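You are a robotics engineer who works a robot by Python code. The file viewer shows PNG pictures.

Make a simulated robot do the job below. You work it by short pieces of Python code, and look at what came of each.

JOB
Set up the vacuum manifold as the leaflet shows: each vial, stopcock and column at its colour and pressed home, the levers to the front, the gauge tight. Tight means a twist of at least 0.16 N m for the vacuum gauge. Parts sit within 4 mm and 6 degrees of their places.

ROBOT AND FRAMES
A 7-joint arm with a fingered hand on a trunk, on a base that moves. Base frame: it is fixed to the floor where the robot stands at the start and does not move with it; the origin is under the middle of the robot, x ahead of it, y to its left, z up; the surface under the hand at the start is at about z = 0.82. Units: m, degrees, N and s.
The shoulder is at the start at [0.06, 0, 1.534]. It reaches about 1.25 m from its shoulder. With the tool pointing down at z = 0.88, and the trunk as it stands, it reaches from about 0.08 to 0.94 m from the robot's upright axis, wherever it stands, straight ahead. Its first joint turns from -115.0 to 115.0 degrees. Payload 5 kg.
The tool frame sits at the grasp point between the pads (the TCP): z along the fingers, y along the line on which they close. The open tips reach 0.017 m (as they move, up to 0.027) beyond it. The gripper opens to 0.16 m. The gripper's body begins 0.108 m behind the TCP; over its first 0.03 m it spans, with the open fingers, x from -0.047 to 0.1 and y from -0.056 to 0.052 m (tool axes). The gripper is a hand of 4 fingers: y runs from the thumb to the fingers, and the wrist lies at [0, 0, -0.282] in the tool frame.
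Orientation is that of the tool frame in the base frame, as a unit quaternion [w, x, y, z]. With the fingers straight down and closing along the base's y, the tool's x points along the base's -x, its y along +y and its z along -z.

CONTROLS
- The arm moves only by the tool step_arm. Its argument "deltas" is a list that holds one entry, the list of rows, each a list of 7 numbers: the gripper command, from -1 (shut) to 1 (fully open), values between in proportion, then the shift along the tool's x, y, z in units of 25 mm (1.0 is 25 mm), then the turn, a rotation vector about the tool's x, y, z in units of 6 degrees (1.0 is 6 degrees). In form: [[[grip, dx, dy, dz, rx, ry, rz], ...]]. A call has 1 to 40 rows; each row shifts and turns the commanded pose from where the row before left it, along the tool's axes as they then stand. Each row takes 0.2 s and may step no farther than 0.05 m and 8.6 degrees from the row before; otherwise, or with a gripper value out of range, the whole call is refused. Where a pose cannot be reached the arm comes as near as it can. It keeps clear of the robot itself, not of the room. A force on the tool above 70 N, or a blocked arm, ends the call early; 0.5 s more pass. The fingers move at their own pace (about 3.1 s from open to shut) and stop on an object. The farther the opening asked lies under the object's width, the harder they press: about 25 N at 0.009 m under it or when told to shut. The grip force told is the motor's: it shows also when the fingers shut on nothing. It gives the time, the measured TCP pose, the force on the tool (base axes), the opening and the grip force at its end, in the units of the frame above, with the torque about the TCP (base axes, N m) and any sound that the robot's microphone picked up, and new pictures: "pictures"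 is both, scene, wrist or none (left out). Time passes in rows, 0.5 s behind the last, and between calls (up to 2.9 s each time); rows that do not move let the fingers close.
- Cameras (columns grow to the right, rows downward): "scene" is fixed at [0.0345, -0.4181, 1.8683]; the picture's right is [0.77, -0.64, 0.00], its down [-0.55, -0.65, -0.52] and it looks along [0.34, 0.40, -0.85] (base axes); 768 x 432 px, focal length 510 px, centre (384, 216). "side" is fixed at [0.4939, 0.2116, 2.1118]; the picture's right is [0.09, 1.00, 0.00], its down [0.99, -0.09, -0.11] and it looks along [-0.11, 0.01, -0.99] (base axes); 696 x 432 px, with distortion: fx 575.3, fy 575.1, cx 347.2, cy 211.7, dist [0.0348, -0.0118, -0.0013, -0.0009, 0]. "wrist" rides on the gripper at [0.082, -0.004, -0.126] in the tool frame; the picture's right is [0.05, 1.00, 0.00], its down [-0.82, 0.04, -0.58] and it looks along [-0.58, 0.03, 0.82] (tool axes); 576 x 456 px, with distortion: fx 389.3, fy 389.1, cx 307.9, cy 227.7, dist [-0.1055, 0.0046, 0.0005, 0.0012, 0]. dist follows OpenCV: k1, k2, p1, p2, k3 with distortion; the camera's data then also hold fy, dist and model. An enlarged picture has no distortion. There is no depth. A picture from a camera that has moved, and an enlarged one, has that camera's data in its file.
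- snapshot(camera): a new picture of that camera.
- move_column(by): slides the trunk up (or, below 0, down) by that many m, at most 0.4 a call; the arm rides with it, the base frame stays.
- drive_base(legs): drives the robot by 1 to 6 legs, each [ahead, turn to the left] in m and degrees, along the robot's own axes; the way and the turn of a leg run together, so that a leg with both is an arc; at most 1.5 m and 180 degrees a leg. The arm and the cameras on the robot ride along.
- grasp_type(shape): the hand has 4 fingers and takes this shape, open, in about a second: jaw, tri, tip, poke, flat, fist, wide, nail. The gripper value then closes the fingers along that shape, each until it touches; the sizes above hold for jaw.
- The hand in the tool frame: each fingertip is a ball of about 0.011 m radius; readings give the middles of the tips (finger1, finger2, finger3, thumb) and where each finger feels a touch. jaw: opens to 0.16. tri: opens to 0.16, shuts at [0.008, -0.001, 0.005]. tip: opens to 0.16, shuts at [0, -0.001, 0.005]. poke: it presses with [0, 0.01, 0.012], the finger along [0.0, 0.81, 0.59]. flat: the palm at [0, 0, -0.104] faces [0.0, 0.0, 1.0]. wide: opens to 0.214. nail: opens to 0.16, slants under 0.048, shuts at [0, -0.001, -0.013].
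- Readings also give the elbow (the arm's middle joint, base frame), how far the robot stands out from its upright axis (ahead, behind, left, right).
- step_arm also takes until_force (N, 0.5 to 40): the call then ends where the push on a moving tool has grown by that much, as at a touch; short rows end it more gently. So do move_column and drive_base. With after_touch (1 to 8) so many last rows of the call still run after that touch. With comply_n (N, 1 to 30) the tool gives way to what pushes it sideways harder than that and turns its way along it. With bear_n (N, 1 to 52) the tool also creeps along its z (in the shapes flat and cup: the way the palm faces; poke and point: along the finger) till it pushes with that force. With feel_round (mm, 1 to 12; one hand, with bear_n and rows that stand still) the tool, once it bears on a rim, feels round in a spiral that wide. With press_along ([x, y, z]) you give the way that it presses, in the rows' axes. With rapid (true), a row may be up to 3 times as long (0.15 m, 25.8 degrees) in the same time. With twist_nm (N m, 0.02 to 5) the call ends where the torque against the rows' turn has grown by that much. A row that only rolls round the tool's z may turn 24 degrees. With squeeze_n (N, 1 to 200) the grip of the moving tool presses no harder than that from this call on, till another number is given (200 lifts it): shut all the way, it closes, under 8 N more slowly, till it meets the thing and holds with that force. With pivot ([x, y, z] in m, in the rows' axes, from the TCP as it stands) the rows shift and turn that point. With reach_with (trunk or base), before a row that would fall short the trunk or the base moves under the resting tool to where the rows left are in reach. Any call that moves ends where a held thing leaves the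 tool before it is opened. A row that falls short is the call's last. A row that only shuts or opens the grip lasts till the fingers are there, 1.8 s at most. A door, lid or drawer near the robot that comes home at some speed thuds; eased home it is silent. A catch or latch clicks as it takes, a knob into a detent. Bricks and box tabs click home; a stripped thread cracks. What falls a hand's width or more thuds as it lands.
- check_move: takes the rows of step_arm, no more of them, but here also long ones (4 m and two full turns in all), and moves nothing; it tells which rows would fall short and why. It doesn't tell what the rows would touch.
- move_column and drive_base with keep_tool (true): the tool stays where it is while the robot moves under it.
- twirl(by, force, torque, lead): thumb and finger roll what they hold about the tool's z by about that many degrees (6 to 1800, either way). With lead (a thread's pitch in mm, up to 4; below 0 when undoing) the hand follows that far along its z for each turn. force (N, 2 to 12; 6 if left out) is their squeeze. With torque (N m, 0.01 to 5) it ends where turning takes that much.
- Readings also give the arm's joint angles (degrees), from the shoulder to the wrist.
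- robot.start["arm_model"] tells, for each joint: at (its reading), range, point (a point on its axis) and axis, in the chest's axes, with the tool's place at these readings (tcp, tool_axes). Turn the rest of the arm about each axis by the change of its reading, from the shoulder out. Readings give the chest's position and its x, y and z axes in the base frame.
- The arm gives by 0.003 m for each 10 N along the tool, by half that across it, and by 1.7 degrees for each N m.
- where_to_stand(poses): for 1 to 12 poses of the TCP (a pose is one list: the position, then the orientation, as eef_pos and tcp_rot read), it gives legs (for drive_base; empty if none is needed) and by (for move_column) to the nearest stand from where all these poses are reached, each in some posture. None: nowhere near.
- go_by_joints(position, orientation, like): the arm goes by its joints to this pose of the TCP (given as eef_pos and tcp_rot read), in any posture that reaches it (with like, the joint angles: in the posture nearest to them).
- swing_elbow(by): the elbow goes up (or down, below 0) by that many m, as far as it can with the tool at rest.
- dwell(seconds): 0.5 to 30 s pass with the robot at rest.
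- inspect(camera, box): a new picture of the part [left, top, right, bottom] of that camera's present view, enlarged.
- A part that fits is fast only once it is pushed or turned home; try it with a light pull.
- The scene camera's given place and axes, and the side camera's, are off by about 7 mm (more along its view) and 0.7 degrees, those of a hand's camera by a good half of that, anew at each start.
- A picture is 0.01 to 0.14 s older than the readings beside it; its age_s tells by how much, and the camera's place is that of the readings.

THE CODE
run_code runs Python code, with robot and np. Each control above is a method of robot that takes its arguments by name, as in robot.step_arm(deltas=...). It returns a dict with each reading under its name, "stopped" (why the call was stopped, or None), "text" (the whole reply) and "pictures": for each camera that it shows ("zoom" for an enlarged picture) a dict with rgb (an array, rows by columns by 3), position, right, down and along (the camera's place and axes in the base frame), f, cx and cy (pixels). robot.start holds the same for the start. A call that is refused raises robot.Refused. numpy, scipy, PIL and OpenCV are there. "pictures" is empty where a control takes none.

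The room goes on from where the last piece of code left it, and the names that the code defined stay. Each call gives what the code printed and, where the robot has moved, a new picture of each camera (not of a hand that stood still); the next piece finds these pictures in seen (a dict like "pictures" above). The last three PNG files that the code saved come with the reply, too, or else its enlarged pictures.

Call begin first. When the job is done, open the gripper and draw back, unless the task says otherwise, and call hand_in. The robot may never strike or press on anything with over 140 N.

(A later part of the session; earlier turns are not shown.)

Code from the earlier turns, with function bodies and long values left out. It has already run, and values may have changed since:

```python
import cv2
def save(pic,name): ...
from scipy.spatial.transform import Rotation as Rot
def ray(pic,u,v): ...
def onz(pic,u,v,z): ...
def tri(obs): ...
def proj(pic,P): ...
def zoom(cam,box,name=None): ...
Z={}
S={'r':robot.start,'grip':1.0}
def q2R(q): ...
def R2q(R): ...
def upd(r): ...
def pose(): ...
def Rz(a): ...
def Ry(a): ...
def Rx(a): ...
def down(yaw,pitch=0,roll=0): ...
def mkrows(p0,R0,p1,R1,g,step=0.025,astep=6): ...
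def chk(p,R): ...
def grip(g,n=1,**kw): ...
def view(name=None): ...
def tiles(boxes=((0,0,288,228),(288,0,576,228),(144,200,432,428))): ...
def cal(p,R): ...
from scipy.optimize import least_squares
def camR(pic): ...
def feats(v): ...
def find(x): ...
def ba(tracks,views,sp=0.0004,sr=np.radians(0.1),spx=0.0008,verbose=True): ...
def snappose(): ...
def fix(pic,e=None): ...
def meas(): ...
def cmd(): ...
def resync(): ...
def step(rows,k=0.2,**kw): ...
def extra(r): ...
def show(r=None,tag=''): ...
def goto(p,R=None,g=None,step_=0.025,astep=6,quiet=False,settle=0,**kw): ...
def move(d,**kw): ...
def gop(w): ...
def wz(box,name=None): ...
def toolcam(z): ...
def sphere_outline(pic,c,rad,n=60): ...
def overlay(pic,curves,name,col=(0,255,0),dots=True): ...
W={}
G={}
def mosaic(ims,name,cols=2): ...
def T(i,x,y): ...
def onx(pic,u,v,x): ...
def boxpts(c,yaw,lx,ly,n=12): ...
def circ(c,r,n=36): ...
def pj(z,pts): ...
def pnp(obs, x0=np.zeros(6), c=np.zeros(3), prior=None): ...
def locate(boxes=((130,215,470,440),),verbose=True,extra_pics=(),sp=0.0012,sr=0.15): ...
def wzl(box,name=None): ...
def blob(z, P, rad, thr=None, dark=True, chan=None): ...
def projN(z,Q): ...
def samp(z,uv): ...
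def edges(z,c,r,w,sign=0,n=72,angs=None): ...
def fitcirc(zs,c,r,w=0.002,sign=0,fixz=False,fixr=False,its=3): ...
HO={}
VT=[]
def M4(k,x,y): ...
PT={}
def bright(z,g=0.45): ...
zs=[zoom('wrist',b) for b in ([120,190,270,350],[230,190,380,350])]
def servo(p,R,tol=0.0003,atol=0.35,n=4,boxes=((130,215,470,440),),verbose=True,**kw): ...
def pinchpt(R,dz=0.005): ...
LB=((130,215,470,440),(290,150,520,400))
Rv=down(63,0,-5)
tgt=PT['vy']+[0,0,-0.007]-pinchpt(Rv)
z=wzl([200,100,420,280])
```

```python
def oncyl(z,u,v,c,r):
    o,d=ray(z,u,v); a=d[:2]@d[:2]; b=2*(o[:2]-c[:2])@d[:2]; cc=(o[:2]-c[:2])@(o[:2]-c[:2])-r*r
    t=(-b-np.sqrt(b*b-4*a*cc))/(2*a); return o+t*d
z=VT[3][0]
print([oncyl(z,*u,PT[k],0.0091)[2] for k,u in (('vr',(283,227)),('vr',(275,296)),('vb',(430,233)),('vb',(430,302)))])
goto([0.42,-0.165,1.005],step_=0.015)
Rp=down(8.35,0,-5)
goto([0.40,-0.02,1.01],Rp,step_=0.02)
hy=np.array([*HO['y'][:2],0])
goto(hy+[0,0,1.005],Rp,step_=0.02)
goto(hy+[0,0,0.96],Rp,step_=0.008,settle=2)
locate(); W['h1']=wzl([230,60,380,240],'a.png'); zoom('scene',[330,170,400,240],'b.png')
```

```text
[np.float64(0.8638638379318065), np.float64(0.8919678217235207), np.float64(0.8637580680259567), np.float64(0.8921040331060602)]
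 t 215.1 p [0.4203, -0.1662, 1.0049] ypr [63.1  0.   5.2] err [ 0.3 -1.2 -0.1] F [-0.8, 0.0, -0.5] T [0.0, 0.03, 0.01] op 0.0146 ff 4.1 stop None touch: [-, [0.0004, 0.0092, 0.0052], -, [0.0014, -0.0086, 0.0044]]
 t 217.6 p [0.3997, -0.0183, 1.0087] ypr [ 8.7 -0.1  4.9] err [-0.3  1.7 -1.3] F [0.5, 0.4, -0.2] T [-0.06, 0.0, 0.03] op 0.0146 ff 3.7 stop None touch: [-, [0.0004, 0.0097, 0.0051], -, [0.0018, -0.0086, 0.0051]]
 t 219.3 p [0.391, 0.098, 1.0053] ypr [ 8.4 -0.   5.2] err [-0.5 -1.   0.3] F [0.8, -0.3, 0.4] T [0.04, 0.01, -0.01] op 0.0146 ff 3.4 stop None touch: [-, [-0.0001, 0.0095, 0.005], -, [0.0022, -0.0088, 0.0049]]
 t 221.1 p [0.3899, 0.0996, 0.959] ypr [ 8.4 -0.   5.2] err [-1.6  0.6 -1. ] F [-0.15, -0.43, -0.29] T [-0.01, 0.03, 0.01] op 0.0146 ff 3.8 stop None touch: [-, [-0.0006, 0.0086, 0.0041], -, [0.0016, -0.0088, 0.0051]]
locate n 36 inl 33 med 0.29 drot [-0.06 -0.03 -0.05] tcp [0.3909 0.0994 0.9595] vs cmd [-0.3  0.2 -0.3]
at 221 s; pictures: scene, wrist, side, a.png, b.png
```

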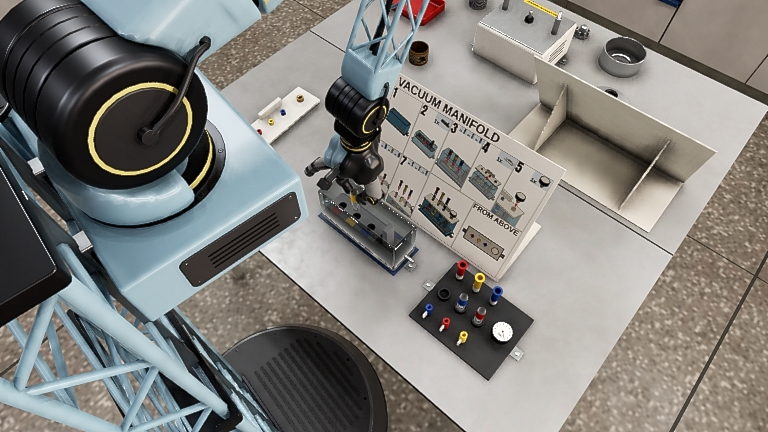

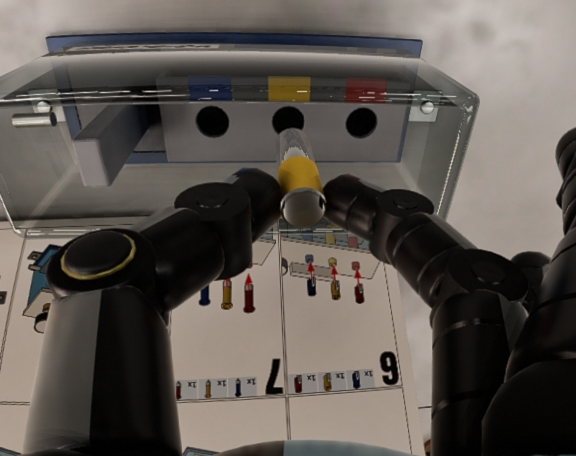

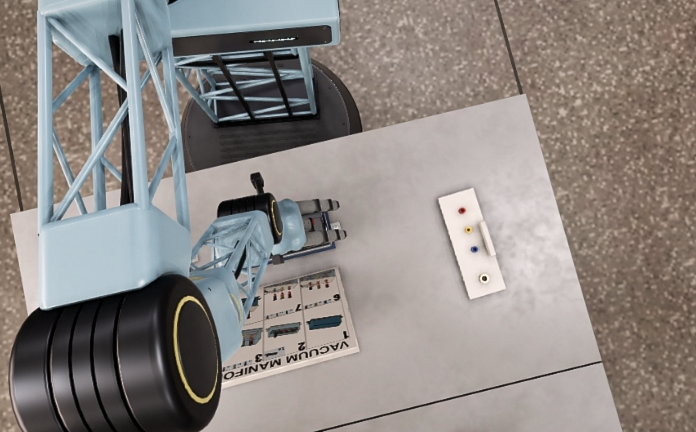

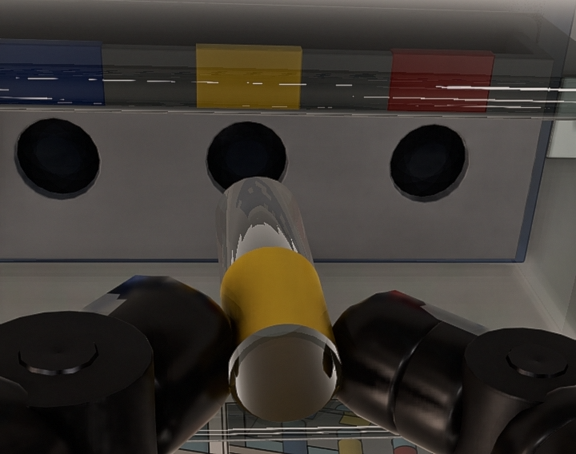

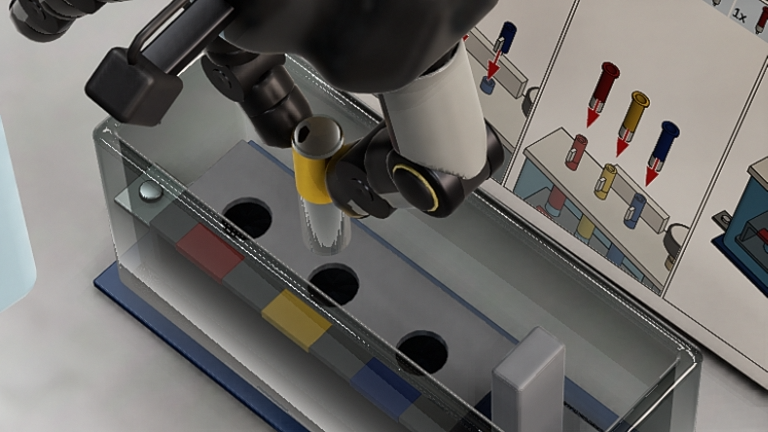

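```python
def fixc(pic,e):
    q=dict(pic); R=camR(pic); Rn=R@Rot.from_rotvec(e[:3]).as_matrix(); q['position']=np.array(pic['position'])+R@e[3:]
    q['right'],q['down'],q['along']=Rn[:,0],Rn[:,1],Rn[:,2]; return q
B=Z['scene_tray']; ob=[]
for k,u in {'sy':(363,265),'sr':(305,218),'sb':(248,172),'cb':(476,119),'cy':(417,75),'cr':(359,32)}.items(): ob.append((B,PT[k],u))
ob.append((B,np.array([0.4423,-0.3087,0.8715]),(492,254)))
B=Z['scene_tank']
for k,u in {'bBR':(578,305),'bFL':(215,182),'bFR':(488,399),'boltL':(248,129)}.items(): ob.append((B,G[k],u))
B=Z['scene_lid']
for k,u in {'pr':(297,369),'py':(338,336),'pb':(377,303),'pg':(433,256),'hb':(385,117),'hy':(422,91),'hr':(459,65)}.items(): ob.append((B,G[k],u))
zs=zoom('scene',[330,170,400,240])
for k,u in {'r':(247,218),'y':(333,285),'b':(422,353)}.items(): ob.append((zs,HO[k],u))
def calib(ob):
    f=lambda e: np.concatenate([(proj(fixc(z,e),X)-np.array(u))/z['f']*1000 for z,X,u in ob])
    s=least_squares(f,np.zeros(6),loss='soft_l1',f_scale=0.5,x_scale=0.003); print(np.degrees(s.x[:3]),s.x[3:]); print(np.round(s.fun.reshape(-1,2).T,1)); return s.x
ES=calib(ob)
def sz(P,half=30,name=None,half_v=None):
    u=proj(fixc(robot.start['pictures']['scene'],ES),P); hv=half_v or half
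    z=fixc(zoom('scene',[u[0]-half,u[1]-hv,u[0]+half,u[1]+hv]),ES)
    if name: save(z,name)
    return z
B=Z['side_tray']; ob2=[]
for k,u in {'sy':(270,122),'sr':(351,103),'sb':(432,84),'cb':(287,319),'cy':(370,299),'cr':(453,279)}.items(): ob2.append((B,PT[k],u))
ob2.append((B,np.array([0.4423,-0.3087,0.8715]),(185,243)))
B=Z['side_tank']
for k,u in {'bBR':(133,379),'bFL':(571,89),'bBL':(612,264),'boltL':(616,169)}.items(): ob2.append((B,G[k],u))
B=Z['side_lid']
for k,u in {'pr':(229,84),'py':(242,124),'pb':(255,163),'pg':(275,224),'hb':(436,270),'hy':(448,313),'hr':(460,355)}.items(): ob2.append((B,G[k],u))
ED=calib(ob2)
def dz(P,half=30,name=None):
    u=proj(fixc(robot.start['pictures']['side'],ED),P)
    z=fixc(zoom('side',[u[0]-half,u[1]-half,u[0]+half,u[1]+half]),ED)
    if name: save(z,name)
    return z
zs=fixc(zs,ES); zw=W['h1']
print('top',tri([(zs,318,137),(zw,285,378)]))
```

```text
[0.2543 0.2016 0.1851] [-0.0006 -0.0008 -0.0021]
[[ 0.4  0.1  0.3  0.1  0.   0.3 -0.2 -0.9 -0.1 -0.8  0.2 -0.1 -0.6 -0.7 -0.4  0.9  0.9  0.7 -0.1  0.1  0. ]
 [-0.3  0.   0.5 -0.1  0.1  0.4 -0.3 -1.1 -0.2 -0.9  0.4 -0.3  0.2  0.3  0.5 -0.2 -0.3 -0.1  0.5  0.2  0.1]]
[1.7329 0.3896 0.1934] [-0.006   0.0282 -0.0087]
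[[ 0.1 -0.1 -0.4 -0.   0.2  0.3 -0.  -0.3 -0.3  0.3 -0.2  0.   0.   0.5  0.5 -0.8 -0.5  0.1]
 [ 0.1 -0.  -0.1 -0.  -0.1 -0.2  0.1  0.1  0.5  0.1  0.8 -0.7 -1.  -0.3 -0.7  0.6 -0.   1. ]]
top (array([0.3908, 0.0997, 0.9627]), [0.01, 0.01])
at 221 s; pictures: 365_zoom.png
```

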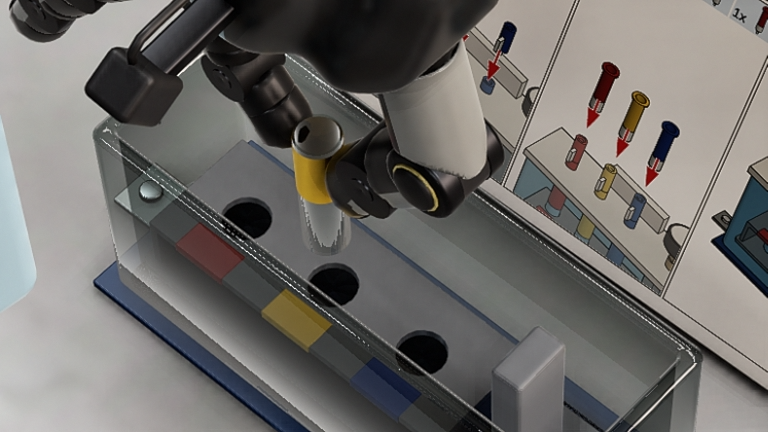

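```python
def drawn(z,curves,col=(0,255,0),up=1,gam=1.0):
    im=(255*(np.asarray(z['rgb']).astype(float)/255)**gam).astype(np.uint8)
    if up!=1: im=cv2.resize(im,None,fx=up,fy=up,interpolation=cv2.INTER_CUBIC)
    for cv in curves:
        for P in cv:
            p=(proj(z,P)+0.5)*up-0.5
            if np.all(np.abs(p)<5000): cv2.circle(im,(int(round(p[0])),int(round(p[1]))),1 if up>1 else 0,col,-1)
    return im
def crop(z,P,hw,hh):
    u=proj(z,P); x0=int(max(0,u[0]-hw)); y0=int(max(0,u[1]-hh)); q=dict(z)
    q['rgb']=np.asarray(z['rgb'])[y0:y0+2*hh,x0:x0+2*hw]; q['cx']=z['cx']-x0; q['cy']=z['cy']-y0; return q
top=np.array([0.3908,0.0997,0.9627])
cv_=[circ(top-[0,0,s],r_,24) for s,r_ in ((0,0.009),(0.029,0.0091),(0.060,0.009),(0.067,0.005))]+[circ(HO['y'],0.0098,24)]
mosaic([drawn(crop(zw,top-[0,0,0.04],130,170),cv_,up=2,gam=0.7),drawn(crop(zs,top-[0,0,0.04],85,113),cv_,up=3,gam=0.7)],'a.png')
```

```text
at 221 s; pictures: a.png
```

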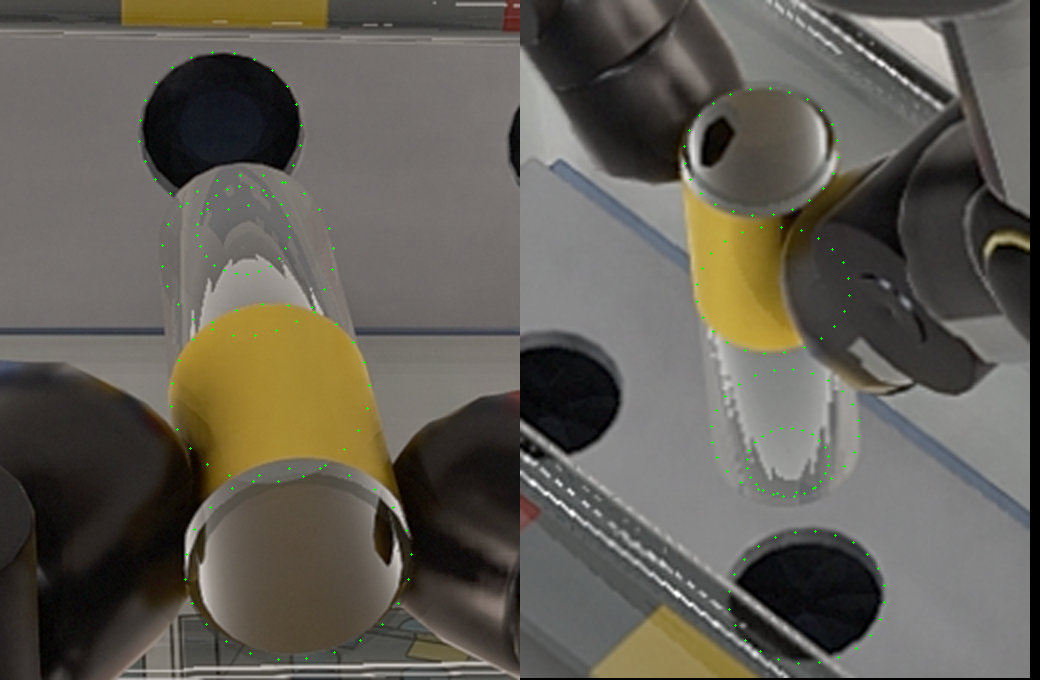

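```python
off=np.array([-0.0002,0.0003,0])
goto(hy-off+[0,0,0.935],Rp,step_=0.005,settle=2)
servo(hy-off+[0,0,0.935],Rp,n=3)
r=move([0,0,-0.018],step_=0.002,until_force=2.0,settle=2)
locate(); W['h1']=wzl([230,60,380,240],'a.png'); sz(HO['y']+[0,0,0.03],35,'b.png');
```

```text
t 222.6 p [0.3926, 0.1012, 0.9351] ypr [ 8.4 -0.   5.2] err [0.9 2.5 0.1] F [0.34, 0.33, -0.46] T [0.01, -0.02, -0.01] op 0.0146 ff 4.2 stop None touch: [-, [0.0005, 0.0087, 0.005], -, [0.0017, -0.0091, 0.0046]]
  servo [-0.02 -0.34 -0.51] [-0.04  0.08 -0.12]
  servo [-0.01  1.05 -0.39] [-0.07  0.11 -0.12]
  servo [-0.15 -1.    0.87] [-0.01  0.03 -0.03]
  servo [ 0.03  0.7  -0.39] [-0.04  0.09 -0.06]
 t 227.3 p [0.392, 0.0985, 0.9161] ypr [ 8.4 -0.   5.2] err [ 0.3  0.5 -1.3] F [0.12, 0.26, 0.16] T [-0.01, -0.01, -0.02] op 0.0146 ff 3.9 stop None touch: [-, [0.0003, 0.0076, 0.005], -, [0.0019, -0.0093, 0.005]]
locate n 36 inl 31 med 0.49 drot [-0.05  0.02 -0.01] tcp [0.3915 0.0983 0.9172] vs cmd [-0.2  0.1  0.1]
at 227 s; pictures: scene, wrist, side, a.png, b.png
```

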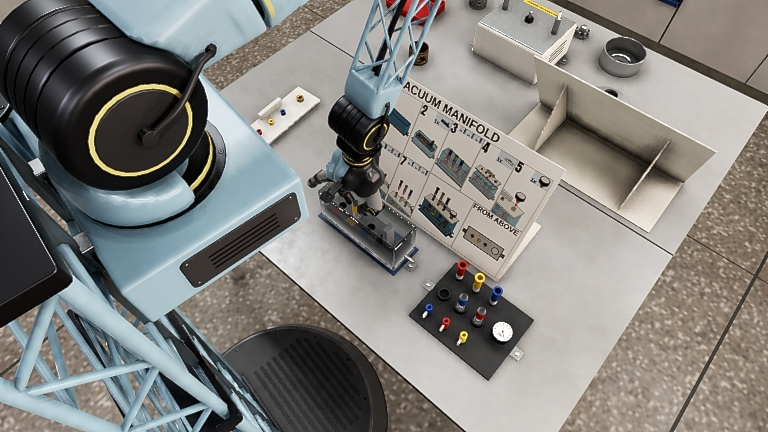

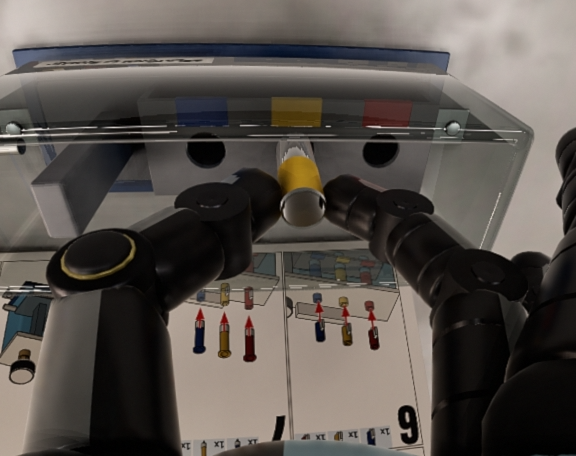

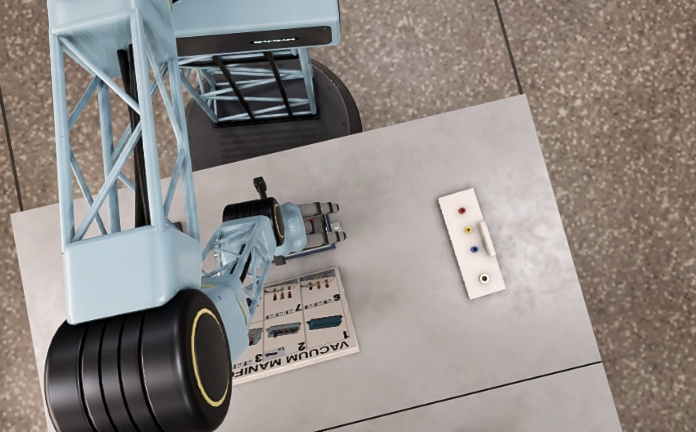

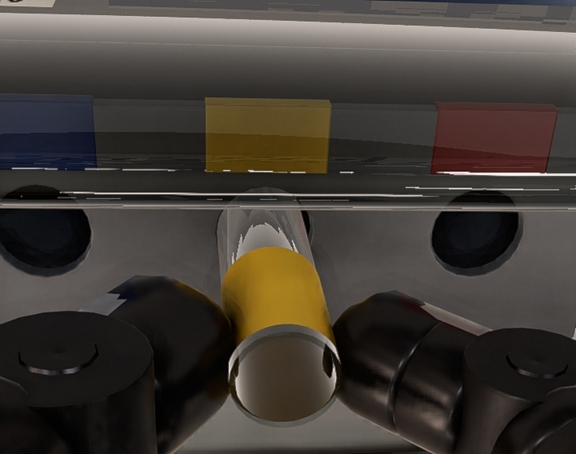

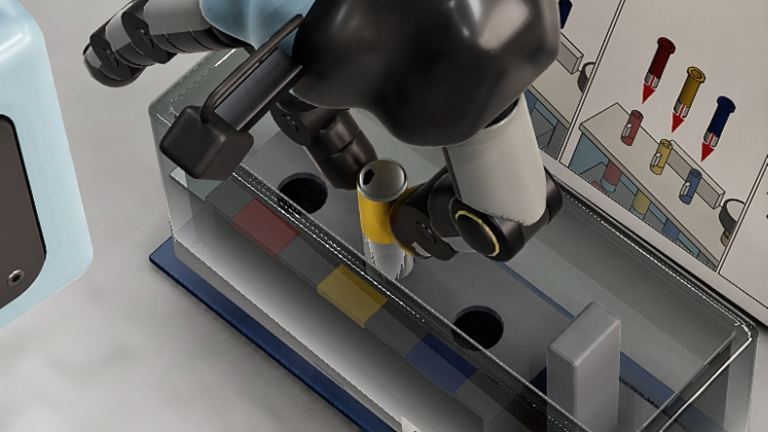

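```python
r=move([0,0,-0.022],step_=0.0015,until_force=2.5,settle=2); print(r['fingertips'])
locate()
r=upd(robot.dwell(seconds=1)); show(r)
W['h1']=wzl([230,60,380,240],'a.png'); sz(HO['y']+[0,0,0.03],35,'b.png');
```

```text
t 230.6 p [0.3925, 0.0983, 0.8991] ypr [ 8.4 -0.   5.2] err [0.7 0.2 4. ] F [0.2, 0.6, 0.9] T [0.04, -0.01, 0.0] op 0.0149 ff 3.7 stop stopped in row 14: the force on the tool changed by as much as was asked; the commanded pose now lies on the row's line, as far along as the tool got touch: [-, [0.0004, 0.009, 0.005], -, [0.0012, -0.0092, 0.0048]] | stopped in row 14: the force on the tool changed by as much as was asked; the commanded pose now lies on the row's line, as far along as the tool got
[[0.0297, 0.106, -0.0009], [0.0, 0.0172, 0.0061], [-0.0293, 0.1057, -0.0015], [0.0002, -0.0208, 0.0041]]
locate n 27 inl 20 med 0.49 drot [ 0.01 -0.06 -0.05] tcp [0.3918 0.0982 0.8999] vs cmd [-0.3 -0.4  0.3]
 t 231.6 p [0.3925, 0.0984, 0.8991] ypr [ 8.4 -0.   5.2] err [0.7 0.2 4. ] F [-0.07, -0.23, 1.21] T [-0.02, 0.0, -0.02] op 0.0149 ff 4.3 stop None touch: [-, [0.0003, 0.0081, 0.0047], -, [0.0006, -0.009, 0.0051]]
at 232 s; pictures: scene, wrist, side, a.png, b.png
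```

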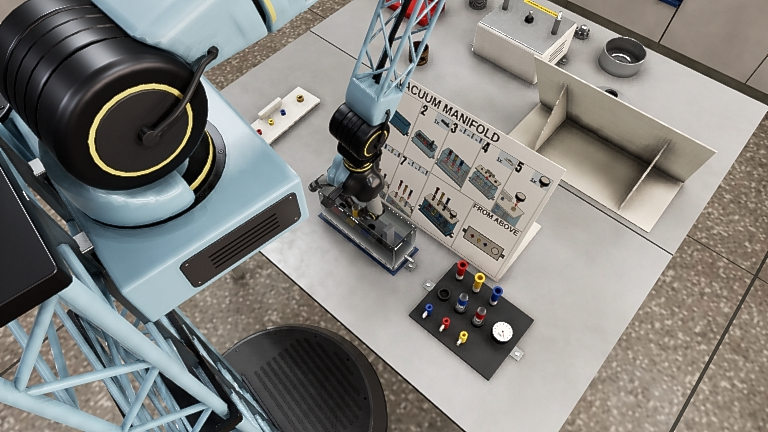

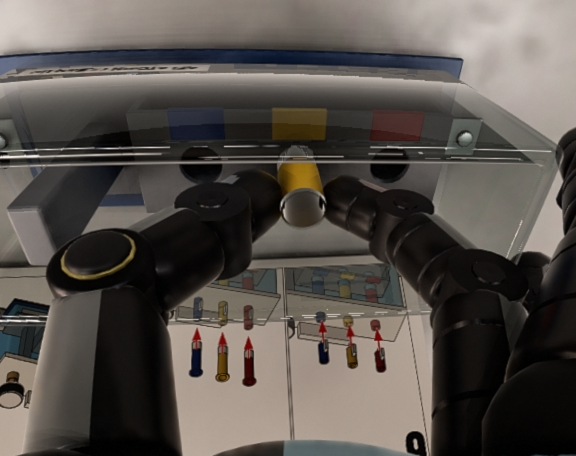

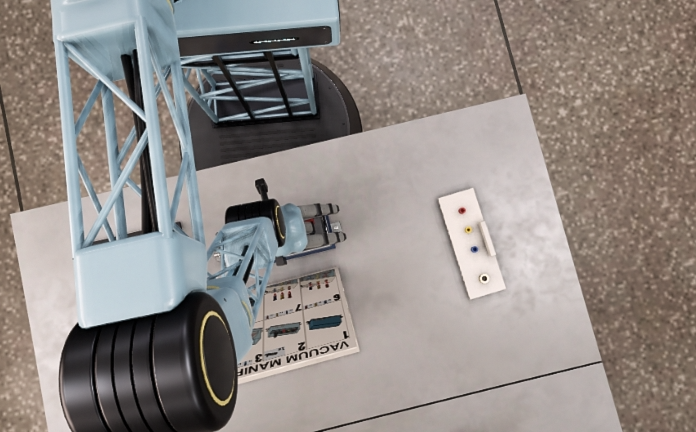

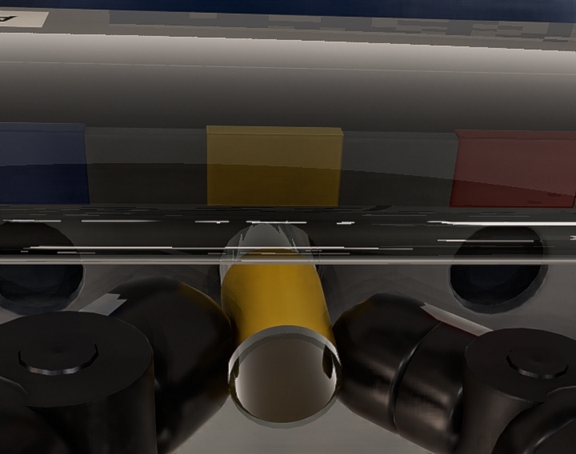

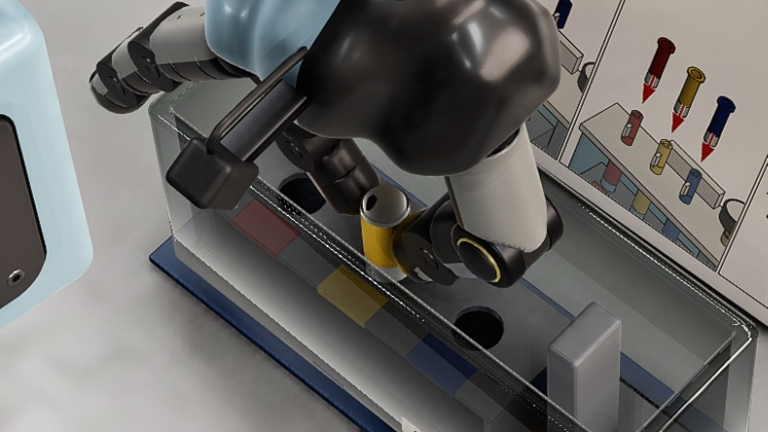

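```python
for i in range(6):
    r=step([[-1,*(S['cR'].T@np.array([0,0,-0.0007])/0.025),0,0,0]]+[[-1,0,0,0,0,0,0]]*4,k=0,squeeze_n=5); show(r)
    if r['mean force'][2]>6: break
locate()
for i in range(8):
    r=step([[-1,*(S['cR'].T@np.array([0,0,0.001])/0.025),0,0,0]]+[[-1,0,0,0,0,0,0]]*4,k=0); show(r)
    if r['mean force'][2]<-2: break
locate()
W['h2']=wzl([230,60,380,240],'a.png')
```

```text
t 232.6 p [0.392, 0.0994, 0.8992] ypr [ 8.4 -0.1  5.2] err [-0.1  0.8  0.3] F [-0.24, 1.66, 3.53] T [0.05, -0.01, -0.01] op 0.0142 ff 4.8 stop None touch: [[0.0301, 0.0858, -0.0181], [0.0003, 0.0081, 0.0049], [-0.0298, 0.0859, -0.0176], [0.0009, -0.0101, 0.0053]]
 t 233.7 p [0.392, 0.0995, 0.8992] ypr [ 8.4 -0.1  5.2] err [-0.1  0.9  1. ] F [-0.18, 1.97, 3.56] T [0.05, 0.01, -0.02] op 0.0141 ff 5.1 stop None touch: [[0.0306, 0.0867, -0.0177], [0.001, 0.0083, 0.0055], [-0.0299, 0.0866, -0.0188], [0.0009, -0.0109, 0.0048]]
 t 234.8 p [0.3917, 0.0996, 0.8989] ypr [ 8.3 -0.2  5.3] err [-0.4  1.   1.4] F [0.65, 2.15, 5.86] T [0.07, 0.05, -0.05] op 0.0141 ff 5.0 stop None touch: [[0.0303, 0.0853, -0.018], [0.0, 0.0075, 0.0048], [-0.0301, 0.0852, -0.0178], [0.0016, -0.0083, 0.0057]]
 t 235.9 p [0.3923, 0.0993, 0.8979] ypr [ 8.4 -0.1  5.4] err [0.2 0.7 1.1] F [-0.2, 2.59, 8.3] T [0.11, 0.03, -0.06] op 0.0141 ff 4.6 stop None touch: [[0.0295, 0.0856, -0.0185], [0.0005, 0.009, 0.0058], [-0.0315, 0.085, -0.0175], [0.0011, -0.0093, 0.0045]]
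locate n 27 inl 23 med 0.65 drot [-0.    0.03 -0.  ] tcp [0.3916 0.0988 0.899 ] vs cmd [-0.5  0.2  2.3]
 t 237.0 p [0.3921, 0.0993, 0.8983] ypr [ 8.3 -0.   5.2] err [-0.   0.7  0.5] F [0.32, 2.22, 4.43] T [0.08, 0.02, -0.07] op 0.0141 ff 4.9 stop None touch: [[0.0299, 0.0867, -0.0181], [-0.0001, 0.008, 0.0046], [-0.0296, 0.086, -0.0178], [0.0015, -0.0083, 0.0051]]
 t 238.1 p [0.3923, 0.0991, 0.8984] ypr [ 8.4 -0.   5.2] err [ 0.2  0.5 -0.4] F [-0.28, 2.37, 3.32] T [0.06, -0.05, -0.02] op 0.0141 ff 4.6 stop None touch: [[0.0301, 0.0861, -0.0179], [-0.0001, 0.0075, 0.0051], [-0.0299, 0.0853, -0.018], [0.0007, -0.0091, 0.0049]]
 t 239.3 p [0.3918, 0.0994, 0.9002] ypr [ 8.4 -0.1  5. ] err [-0.3  0.8  0.4] F [0.2, 2.39, 1.13] T [0.02, 0.04, -0.01] op 0.014 ff 5.2 stop None touch: [[0.0299, 0.0852, -0.018], [-0.0002, 0.0083, 0.0044], [-0.0304, 0.0862, -0.0176], [0.0013, -0.0106, 0.0052]]
 t 240.4 p [0.3918, 0.0994, 0.9002] ypr [ 8.4 -0.1  5. ] err [-0.3  0.8 -0.6] F [-0.19, 2.76, 0.92] T [0.01, 0.0, -0.01] op 0.0142 ff 5.0 stop None touch: [[0.0302, 0.0859, -0.0179], [-0.0006, 0.0087, 0.0052], [-0.03, 0.0858, -0.0173], [0.0011, -0.0091, 0.0051]]
 t 241.5 p [0.3917, 0.0985, 0.9004] ypr [ 8.5 -0.1  5. ] err [-0.4 -0.1 -1.4] F [-0.71, 1.48, 0.59] T [0.01, -0.01, 0.05] op 0.0142 ff 4.9 stop None touch: [[0.0311, 0.0856, -0.0155], [0.0008, 0.0087, 0.0046], [-0.0301, 0.0862, -0.0158], [0.0013, -0.0093, 0.0046]]
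 t 242.6 p [0.3928, 0.0993, 0.9015] ypr [ 8.4 -0.1  5. ] err [ 0.7  0.7 -1.3] F [-0.17, 0.76, -0.06] T [-0.02, -0.03, -0.01] op 0.0142 ff 4.9 stop None touch: [-, [-0.0007, 0.0092, 0.0052], [-0.0297, 0.0855, -0.0148], [0.0009, -0.0088, 0.0046]]
 t 243.7 p [0.3928, 0.0983, 0.9039] ypr [ 8.4 -0.1  5. ] err [ 0.7 -0.3  0.1] F [0.12, 0.55, -0.23] T [0.0, 0.0, 0.0] op 0.0142 ff 4.9 stop None touch: [-, [0.0001, 0.0083, 0.0049], -, [0.0013, -0.0088, 0.0048]]
 t 244.8 p [0.3932, 0.099, 0.9043] ypr [ 8.4 -0.1  5. ] err [ 1.1  0.4 -0.5] F [-0.04, 0.54, -0.06] T [0.0, 0.02, -0.04] op 0.0138 ff 4.7 stop None touch: [[0.0301, 0.0855, -0.0131], [0.0002, 0.0086, 0.005], -, [0.0006, -0.0087, 0.0048]]
locate n 31 inl 21 med 0.64 drot [-0.   -0.   -0.07] tcp [0.3918 0.0987 0.9048] vs cmd [-0.4  0.1 -0. ]
at 245 s; pictures: scene, wrist, side, a.png
```

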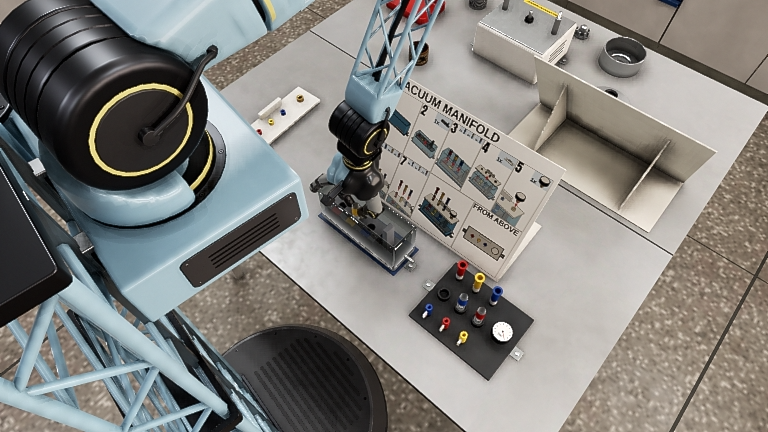

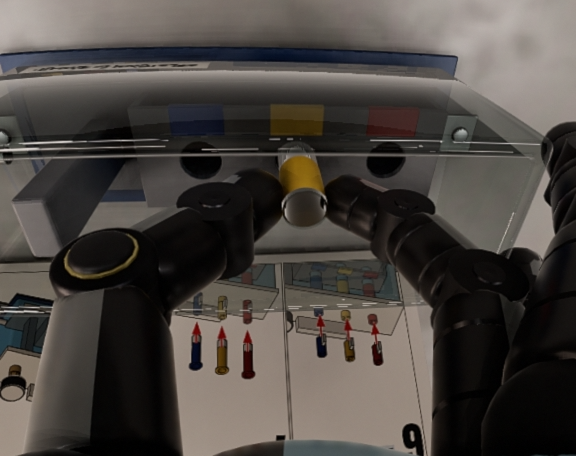

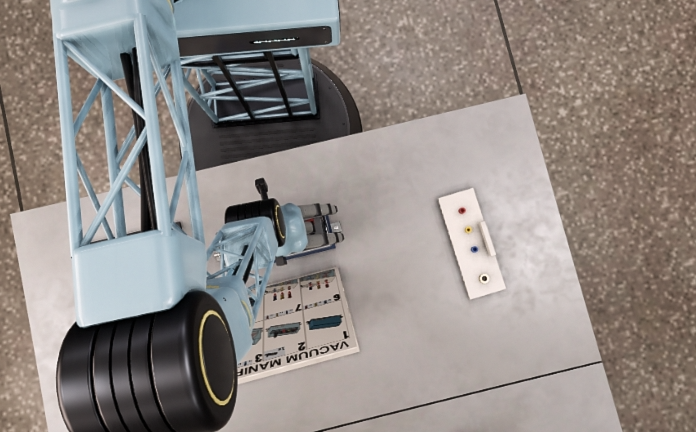

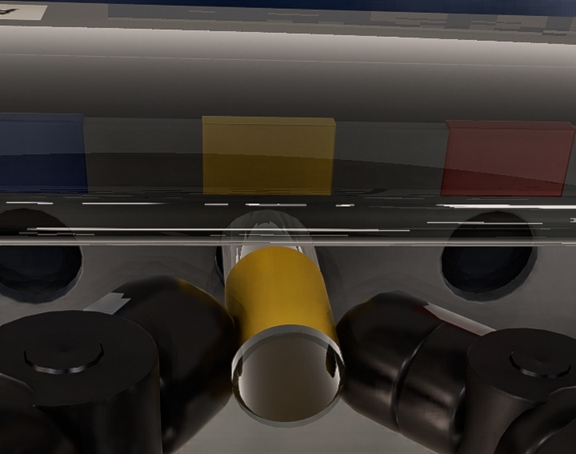

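```python
grip(-1,4,squeeze_n=3.5)
r=goto([0.3915,0.0987,0.897],step_=0.001,until_force=2.5,settle=2)
r=grip(gop(0.024),3); show(r)
r=move([0,0,0.05],step_=0.006,until_force=4)
r=goto([0.39,0.09,0.99],down(8.35),g=gop(0.06),settle=4); locate()
zw=wzl([230,40,400,200]); zs=sz(HO['y']+[0,0,0.03],35)
top=np.array([*HO['y'][:2],0.9031])
cv_=[circ(top-[0,0,s],r_,24) for s,r_ in ((0,0.009),(0.029,0.0091))]+[circ(HO['y'],0.0098,24)]
mosaic([drawn(crop(zw,top-[0,0,0.02],130,150),cv_,up=2,gam=0.7),drawn(crop(zs,top-[0,0,0.02],85,100),cv_,up=3,gam=0.7)],'a.png')
```

```text
t 247.6 p [0.3912, 0.0992, 0.9008] ypr [ 8.4 -0.1  5. ] err [-0.3  0.5  3.8] F [0.1, 0.0, 1.0] T [-0.02, 0.02, -0.01] op 0.0118 ff 3.4 stop stopped in row 6: the force on the tool changed by as much as was asked; the commanded pose now lies on the row's line, as far along as the tool got touch: [-, [-0.0002, 0.0086, 0.006], -, [0.0016, -0.009, 0.0061]] | stopped in row 6: the force on the tool changed by as much as was asked; the commanded pose now lies on the row's line, as far along as the tool got
 t 249.2 p [0.3912, 0.0992, 0.9006] ypr [ 8.4 -0.1  5. ] err [ 0.7  0.3 -0.2] F [-0.2, 0.01, 0.4] T [0.01, -0.01, 0.04] op 0.0258 ff 0.1 stop None 
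 t 251.6 p [0.3915, 0.0991, 0.9493] ypr [ 8.4 -0.1  5. ] err [ 1.   0.2 -1.5] F [0.1, -0.5, -0.7] T [-0.02, 0.01, 0.0] op 0.0258 ff 0.0 stop None 
 t 252.9 p [0.3908, 0.0901, 0.9888] ypr [ 8.5 -0.1 -0.2] err [ 0.8  0.1 -1.2] F [-0.16, -0.3, -0.08] T [0.0, -0.03, 0.0] op 0.0603 ff 0.0 stop None 
locate n 66 inl 64 med 0.29 drot [0.   0.01 0.01] tcp [0.3907 0.0897 0.9894] vs cmd [ 0.6 -0.3 -0.3]
at 253 s; pictures: scene, wrist, side, a.png
```

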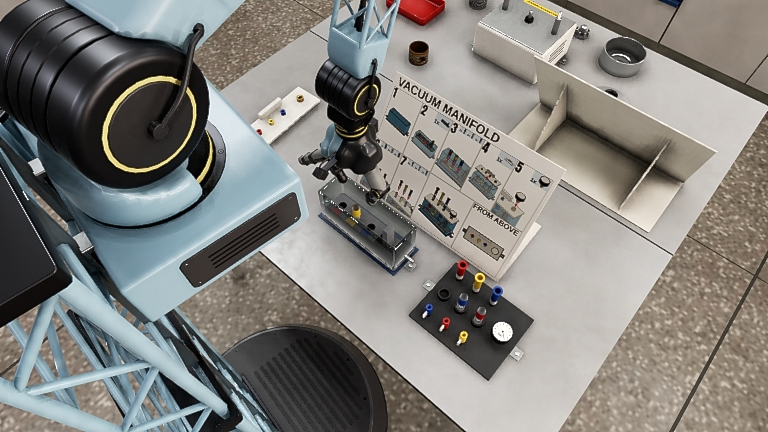

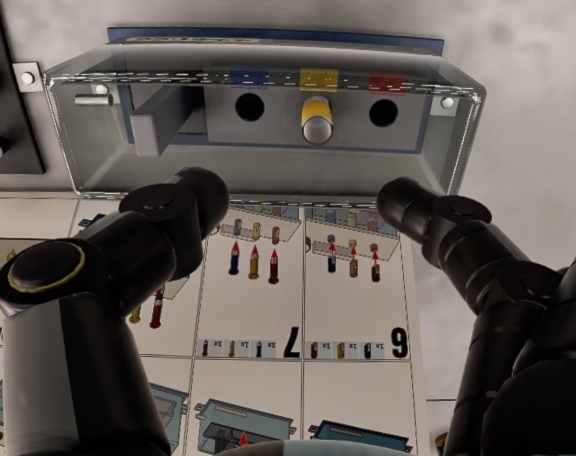

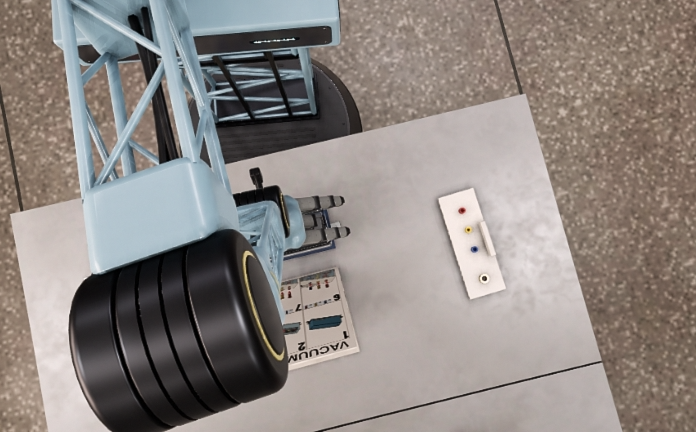

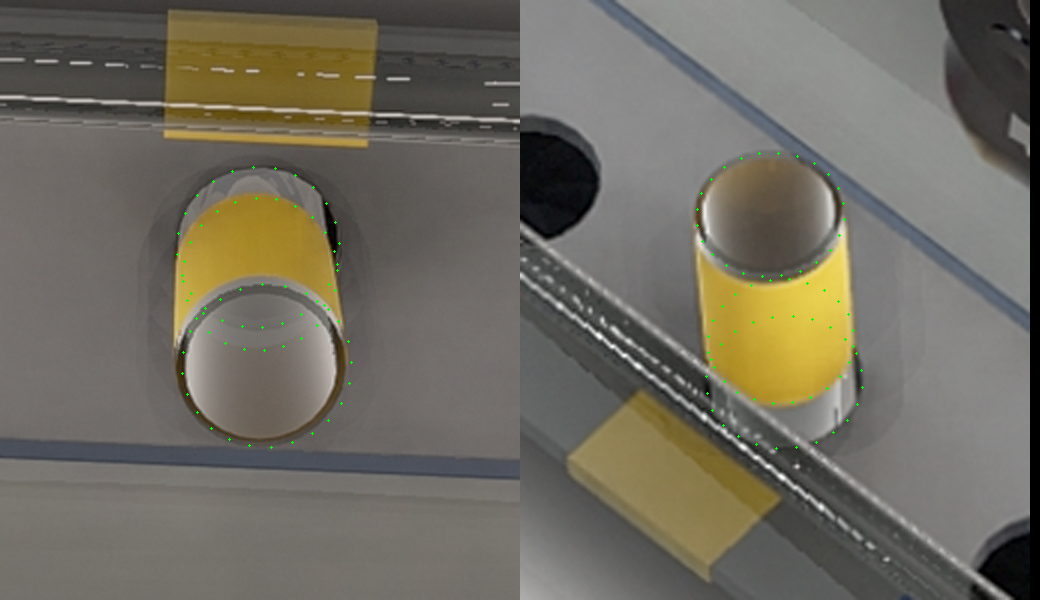

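```python
def servo(p,R,tol=0.0004,atol=0.4,n=3,boxes=((130,215,470,440),),verbose=True,gain=0.65,ztol=0.0012,**kw):
    p=np.array(p,float)
    for i in range(n+1):
        e=locate(boxes=boxes,verbose=False)
        if not e.any(): print('no fix'); return False
        d=p-S['vp']; rv=Rot.from_matrix(R@S['vR'].T).as_rotvec()
        if verbose: print('  servo',np.round(d*1000,2),np.round(np.degrees(rv),2))
        if (np.linalg.norm(d[:2])<tol and abs(d[2])<ztol and np.degrees(np.linalg.norm(rv))<atol) or i==n: break
        p0,R0=cmd(); Rn=Rot.from_rotvec(rv*gain).as_matrix()@R0 if np.degrees(np.linalg.norm(rv))>atol else R0
        if abs(d[2])<ztol: d[2]=0
        r=step(mkrows(p0,R0,p0+d*gain,Rn,S['grip'],0.005,2)+[[S['grip'],0,0,0,0,0,0]]*2,k=0,**kw)
        if r['stopped']: show(r); return False
    S['cp'],S['cR']=S['vp'].copy(),S['vR'].copy(); return True
def pick(P,R,op,sq,lift=0.03,hover=0.025):
    tgt=np.array(P)-pinchpt(R)
    goto(tgt+[0,0,0.06],R,g=gop(op+0.003),quiet=True)
    goto(tgt+[0,0,hover],R,g=gop(op),step_=0.01,settle=3,quiet=True)
    servo(tgt+[0,0,hover],R,boxes=LB,n=2)
    r=goto(tgt,R,step_=0.004,until_force=2.5,settle=2)
    if r['stopped']: return False
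    servo(tgt,R,boxes=LB,n=2)
    r=grip(-1,8,squeeze_n=sq); show(r); print(r['fingertips'])
    locate(boxes=LB); W['g0']=wzl([220,90,400,250]); W['gp']=(S['vp'].copy(),S['vR'].copy())
    if lift:
        r=move([0,0,lift],step_=0.003,settle=2,until_force=12)
        locate(boxes=LB); W['g1']=wzl([220,90,400,250]); mosaic([W['g0'],W['g1']],'a.png')
    return True
def inhand(P):
    p,R=W['gp']; return R.T@(np.array(P)-p)
def cylview(top,prof,name,extra=(),ax=np.array([0,0,1.]),box=(230,60,380,250),mid=0.04):
    zw=wzl(list(box)); zs=sz(top-ax*mid,35)
    cv_=[circ(top-ax*s,r_,24) for s,r_ in prof]+list(extra)
    mosaic([drawn(crop(zw,top-ax*mid,130,170),cv_,up=2,gam=0.7),drawn(crop(zs,top-ax*mid,85,113),cv_,up=3,gam=0.7)],name)
    return zw,zs
VP=((0,0.009),(0.029,0.0091),(0.062,0.009),(0.067,0.006))
goto([0.41,-0.12,1.0],down(30),g=gop(0.028))
Rv=down(63,0,-8); top0=np.array([*PT['vb'][:2],0.8926])
if pick(top0-[0,0,0.006],Rv,0.026,3.5):
    ih=inhand(top0); print(ih)
    move([0,0,1.005-S['cp'][2]],step_=0.015,quiet=True)
    Rp=down(8.35,0,-8); hb=np.array([*HO['b'][:2],0])
    goto([0.40,-0.05,1.01],Rp,step_=0.02,quiet=True)
    goto(hb+[0,0,1.005],Rp,step_=0.02,quiet=True)
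    goto(hb+[0,0,0.945],Rp,step_=0.008,settle=2); locate()
    top=S['vp']+S['vR']@ih; print(top,HO['b'])
    zw,zs=cylview(top,VP,'b.png',[circ(HO['b'],0.0098,24)])
```

```text
t 255.3 p [0.4106, -0.1205, 0.999] ypr [29.8  0.  -0.1] err [ 0.6 -0.5 -1. ] F [-0.3, 0.3, 0.6] T [-0.03, 0.02, -0.01] op 0.028 ff 0.0 stop None 
  servo [ 0.83  0.75 -0.1 ] [0.16 0.09 0.34]
  servo [-0.96  0.19  0.31] [0.08 0.04 0.29]
  servo [0.4  0.54 0.34] [0.08 0.01 0.3 ]
 t 261.8 p [0.4273, -0.2097, 0.8911] ypr [63.1  0.2  8. ] err [-1.2  0.5 -0.5] F [0.17, 0.12, 0.07] T [0.03, -0.01, 0.04] op 0.0262 ff 0.0 stop None 
  servo [-0.46 -0.07  0.04] [ 0.02 -0.   -0.33]
  servo [ 0.38 -0.42 -0.26] [ 0.03  0.   -0.27]
  servo [ 0.28 -0.63 -0.06] [ 0.05 -0.01 -0.28]
 t 265.9 p [0.4261, -0.2102, 0.8912] ypr [63.1  0.2  8. ] err [-2.1 -0.6 -0.4] F [0.07, -0.02, 0.17] T [-0.02, 0.02, 0.01] op 0.0139 ff 3.4 stop None touch: [-, [-0.0002, 0.0068, 0.0044], -, [0.0015, -0.011, 0.0054]]
[[0.03, 0.1087, -0.003], [0.0001, 0.0157, 0.0053], [-0.0297, 0.1082, -0.003], [-0.0007, -0.0212, 0.0038]]
locate n 15 inl 11 med 0.64 drot [ 0.   -0.   -0.07] tcp [ 0.4282 -0.2097  0.8915] vs cmd [-0.  -0.1 -0.1]
 t 268.5 p [0.4289, -0.2107, 0.9218] ypr [63.1  0.2  8. ] err [ 0.7 -1.1  0.2] F [0.07, -0.31, -0.22] T [0.01, 0.01, 0.02] op 0.0138 ff 3.6 stop None touch: [-, [0.0007, 0.0072, 0.0051], -, [0.0012, -0.0107, 0.0043]]
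locate n 41 inl 29 med 0.59 drot [-0.03  0.01 -0.05] tcp [ 0.4296 -0.2099  0.9213] vs cmd [ 1.2 -0.1 -0.3]
[ 0.0003  0.0003 -0.001 ]
 t 276.3 p [0.3967, 0.0544, 0.9467] ypr [ 8.3 -0.2  8.1] err [-1.4 -0.2  1.7] F [0.28, 0.19, -0.58] T [-0.01, -0.03, 0.01] op 0.0123 ff 4.0 stop None touch: [-, [-0.0007, 0.0079, 0.0058], -, [0.0013, -0.0102, 0.0059]]
locate n 44 inl 40 med 0.28 drot [ 0.04 -0.03  0.02] tcp [0.398  0.0541 0.9464] vs cmd [ 0.1 -0.5  1.1]
[0.3976 0.0542 0.9475] [0.3981 0.0546 0.8644]
at 276 s; pictures: scene, wrist, side, a.png, b.png
```

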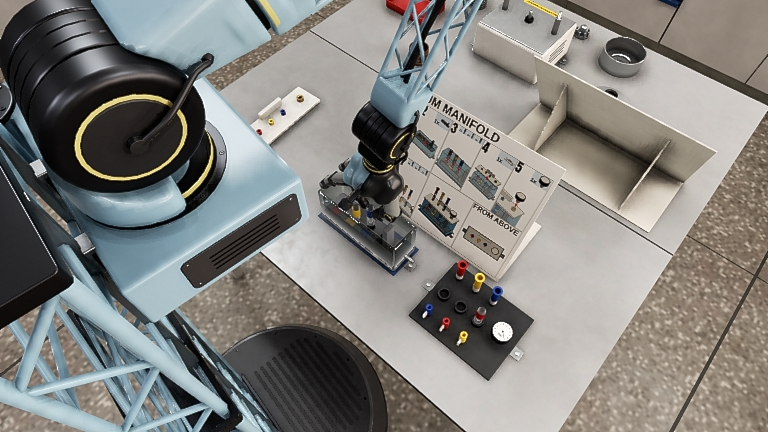

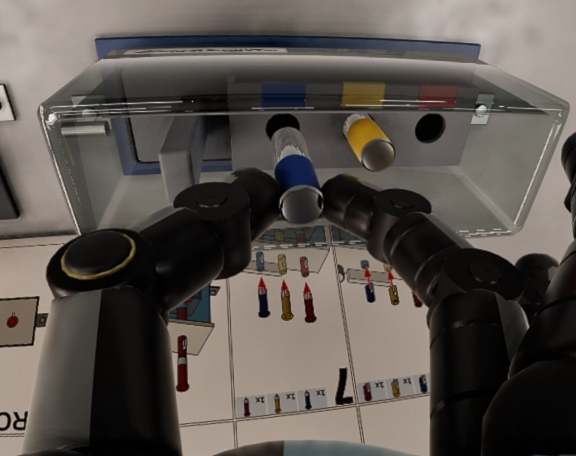

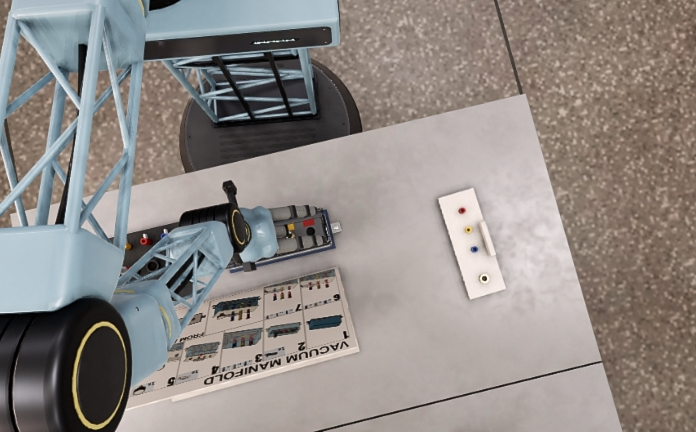

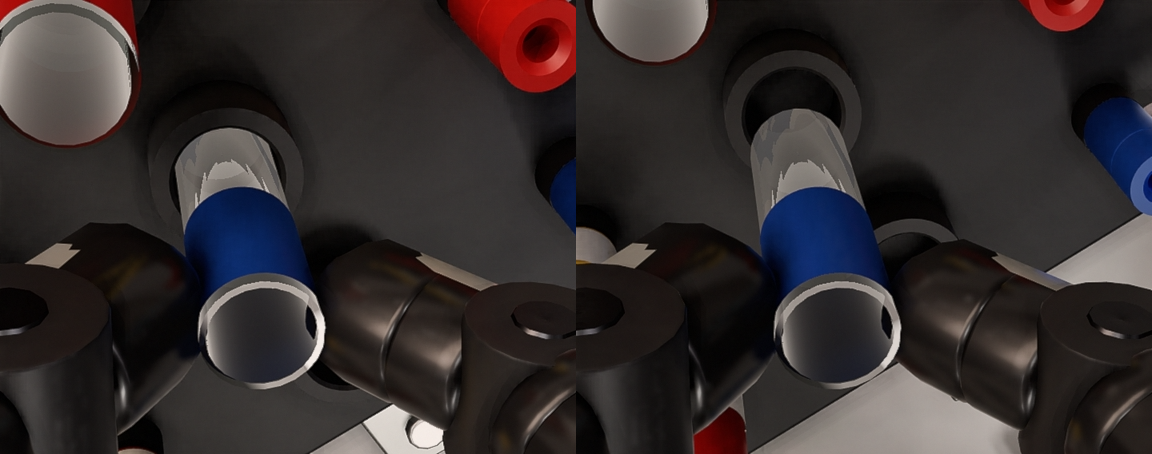

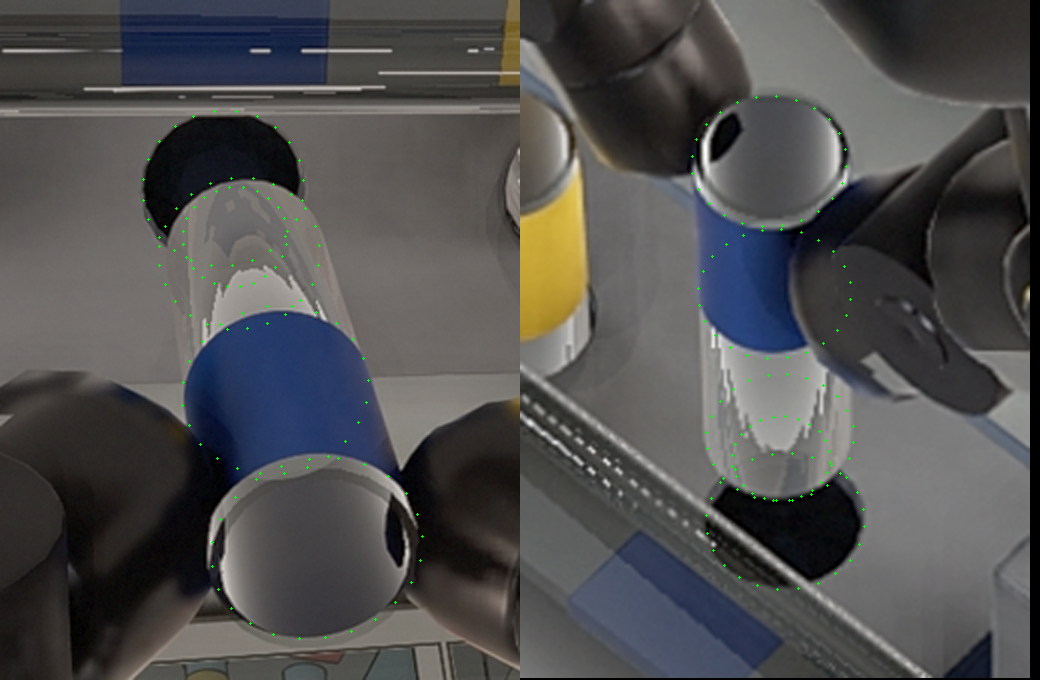

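```python
S['cp'],S['cR']=S['vp'].copy(),S['vR'].copy()
move([0.0005,0,-0.011],step_=0.003,settle=2); locate(); print(S['vp']+S['vR']@ih)
r=move([0,0,0.917-S['cp'][2]],step_=0.002,until_force=2.0,settle=2,squeeze_n=3); print(r['fingertips'])
locate(); top=S['vp']+S['vR']@ih; print(top)
zw,zs=cylview(top,VP,'b.png',[circ(HO['b'],0.0098,24)])
```

```text
t 277.6 p [0.3983, 0.055, 0.934] ypr [ 8.3 -0.2  8.1] err [-0.2  0.9 -1.4] F [0.18, 0.21, -0.73] T [0.02, 0.0, 0.0] op 0.0123 ff 4.0 stop None touch: [-, [0.0, 0.0079, 0.0067], -, [0.0007, -0.0108, 0.006]]
locate n 46 inl 42 med 0.33 drot [-0.01  0.02  0.06] tcp [0.3985 0.0542 0.9351] vs cmd [ 0.1 -0.  -0.1]
[0.3982 0.0544 0.9361]
 t 280.2 p [0.3986, 0.0545, 0.9176] ypr [ 8.3 -0.2  8.1] err [0.2 0.2 0.6] F [0.19, -0.16, -0.11] T [0.0, -0.01, 0.02] op 0.0125 ff 2.8 stop None touch: [-, [-0.0005, 0.0082, 0.0059], -, [0.0016, -0.01, 0.006]]
[[0.0302, 0.1104, -0.0041], [0.0005, 0.0168, 0.0061], [-0.0305, 0.1093, -0.0031], [-0.0007, -0.0212, 0.0038]]
locate n 37 inl 32 med 0.58 drot [-0.06  0.06  0.04] tcp [0.3987 0.0545 0.917 ] vs cmd [ 0.3  0.2 -0.1]
[0.3984 0.0547 0.9181]
at 280 s; pictures: scene, wrist, side, b.png
```

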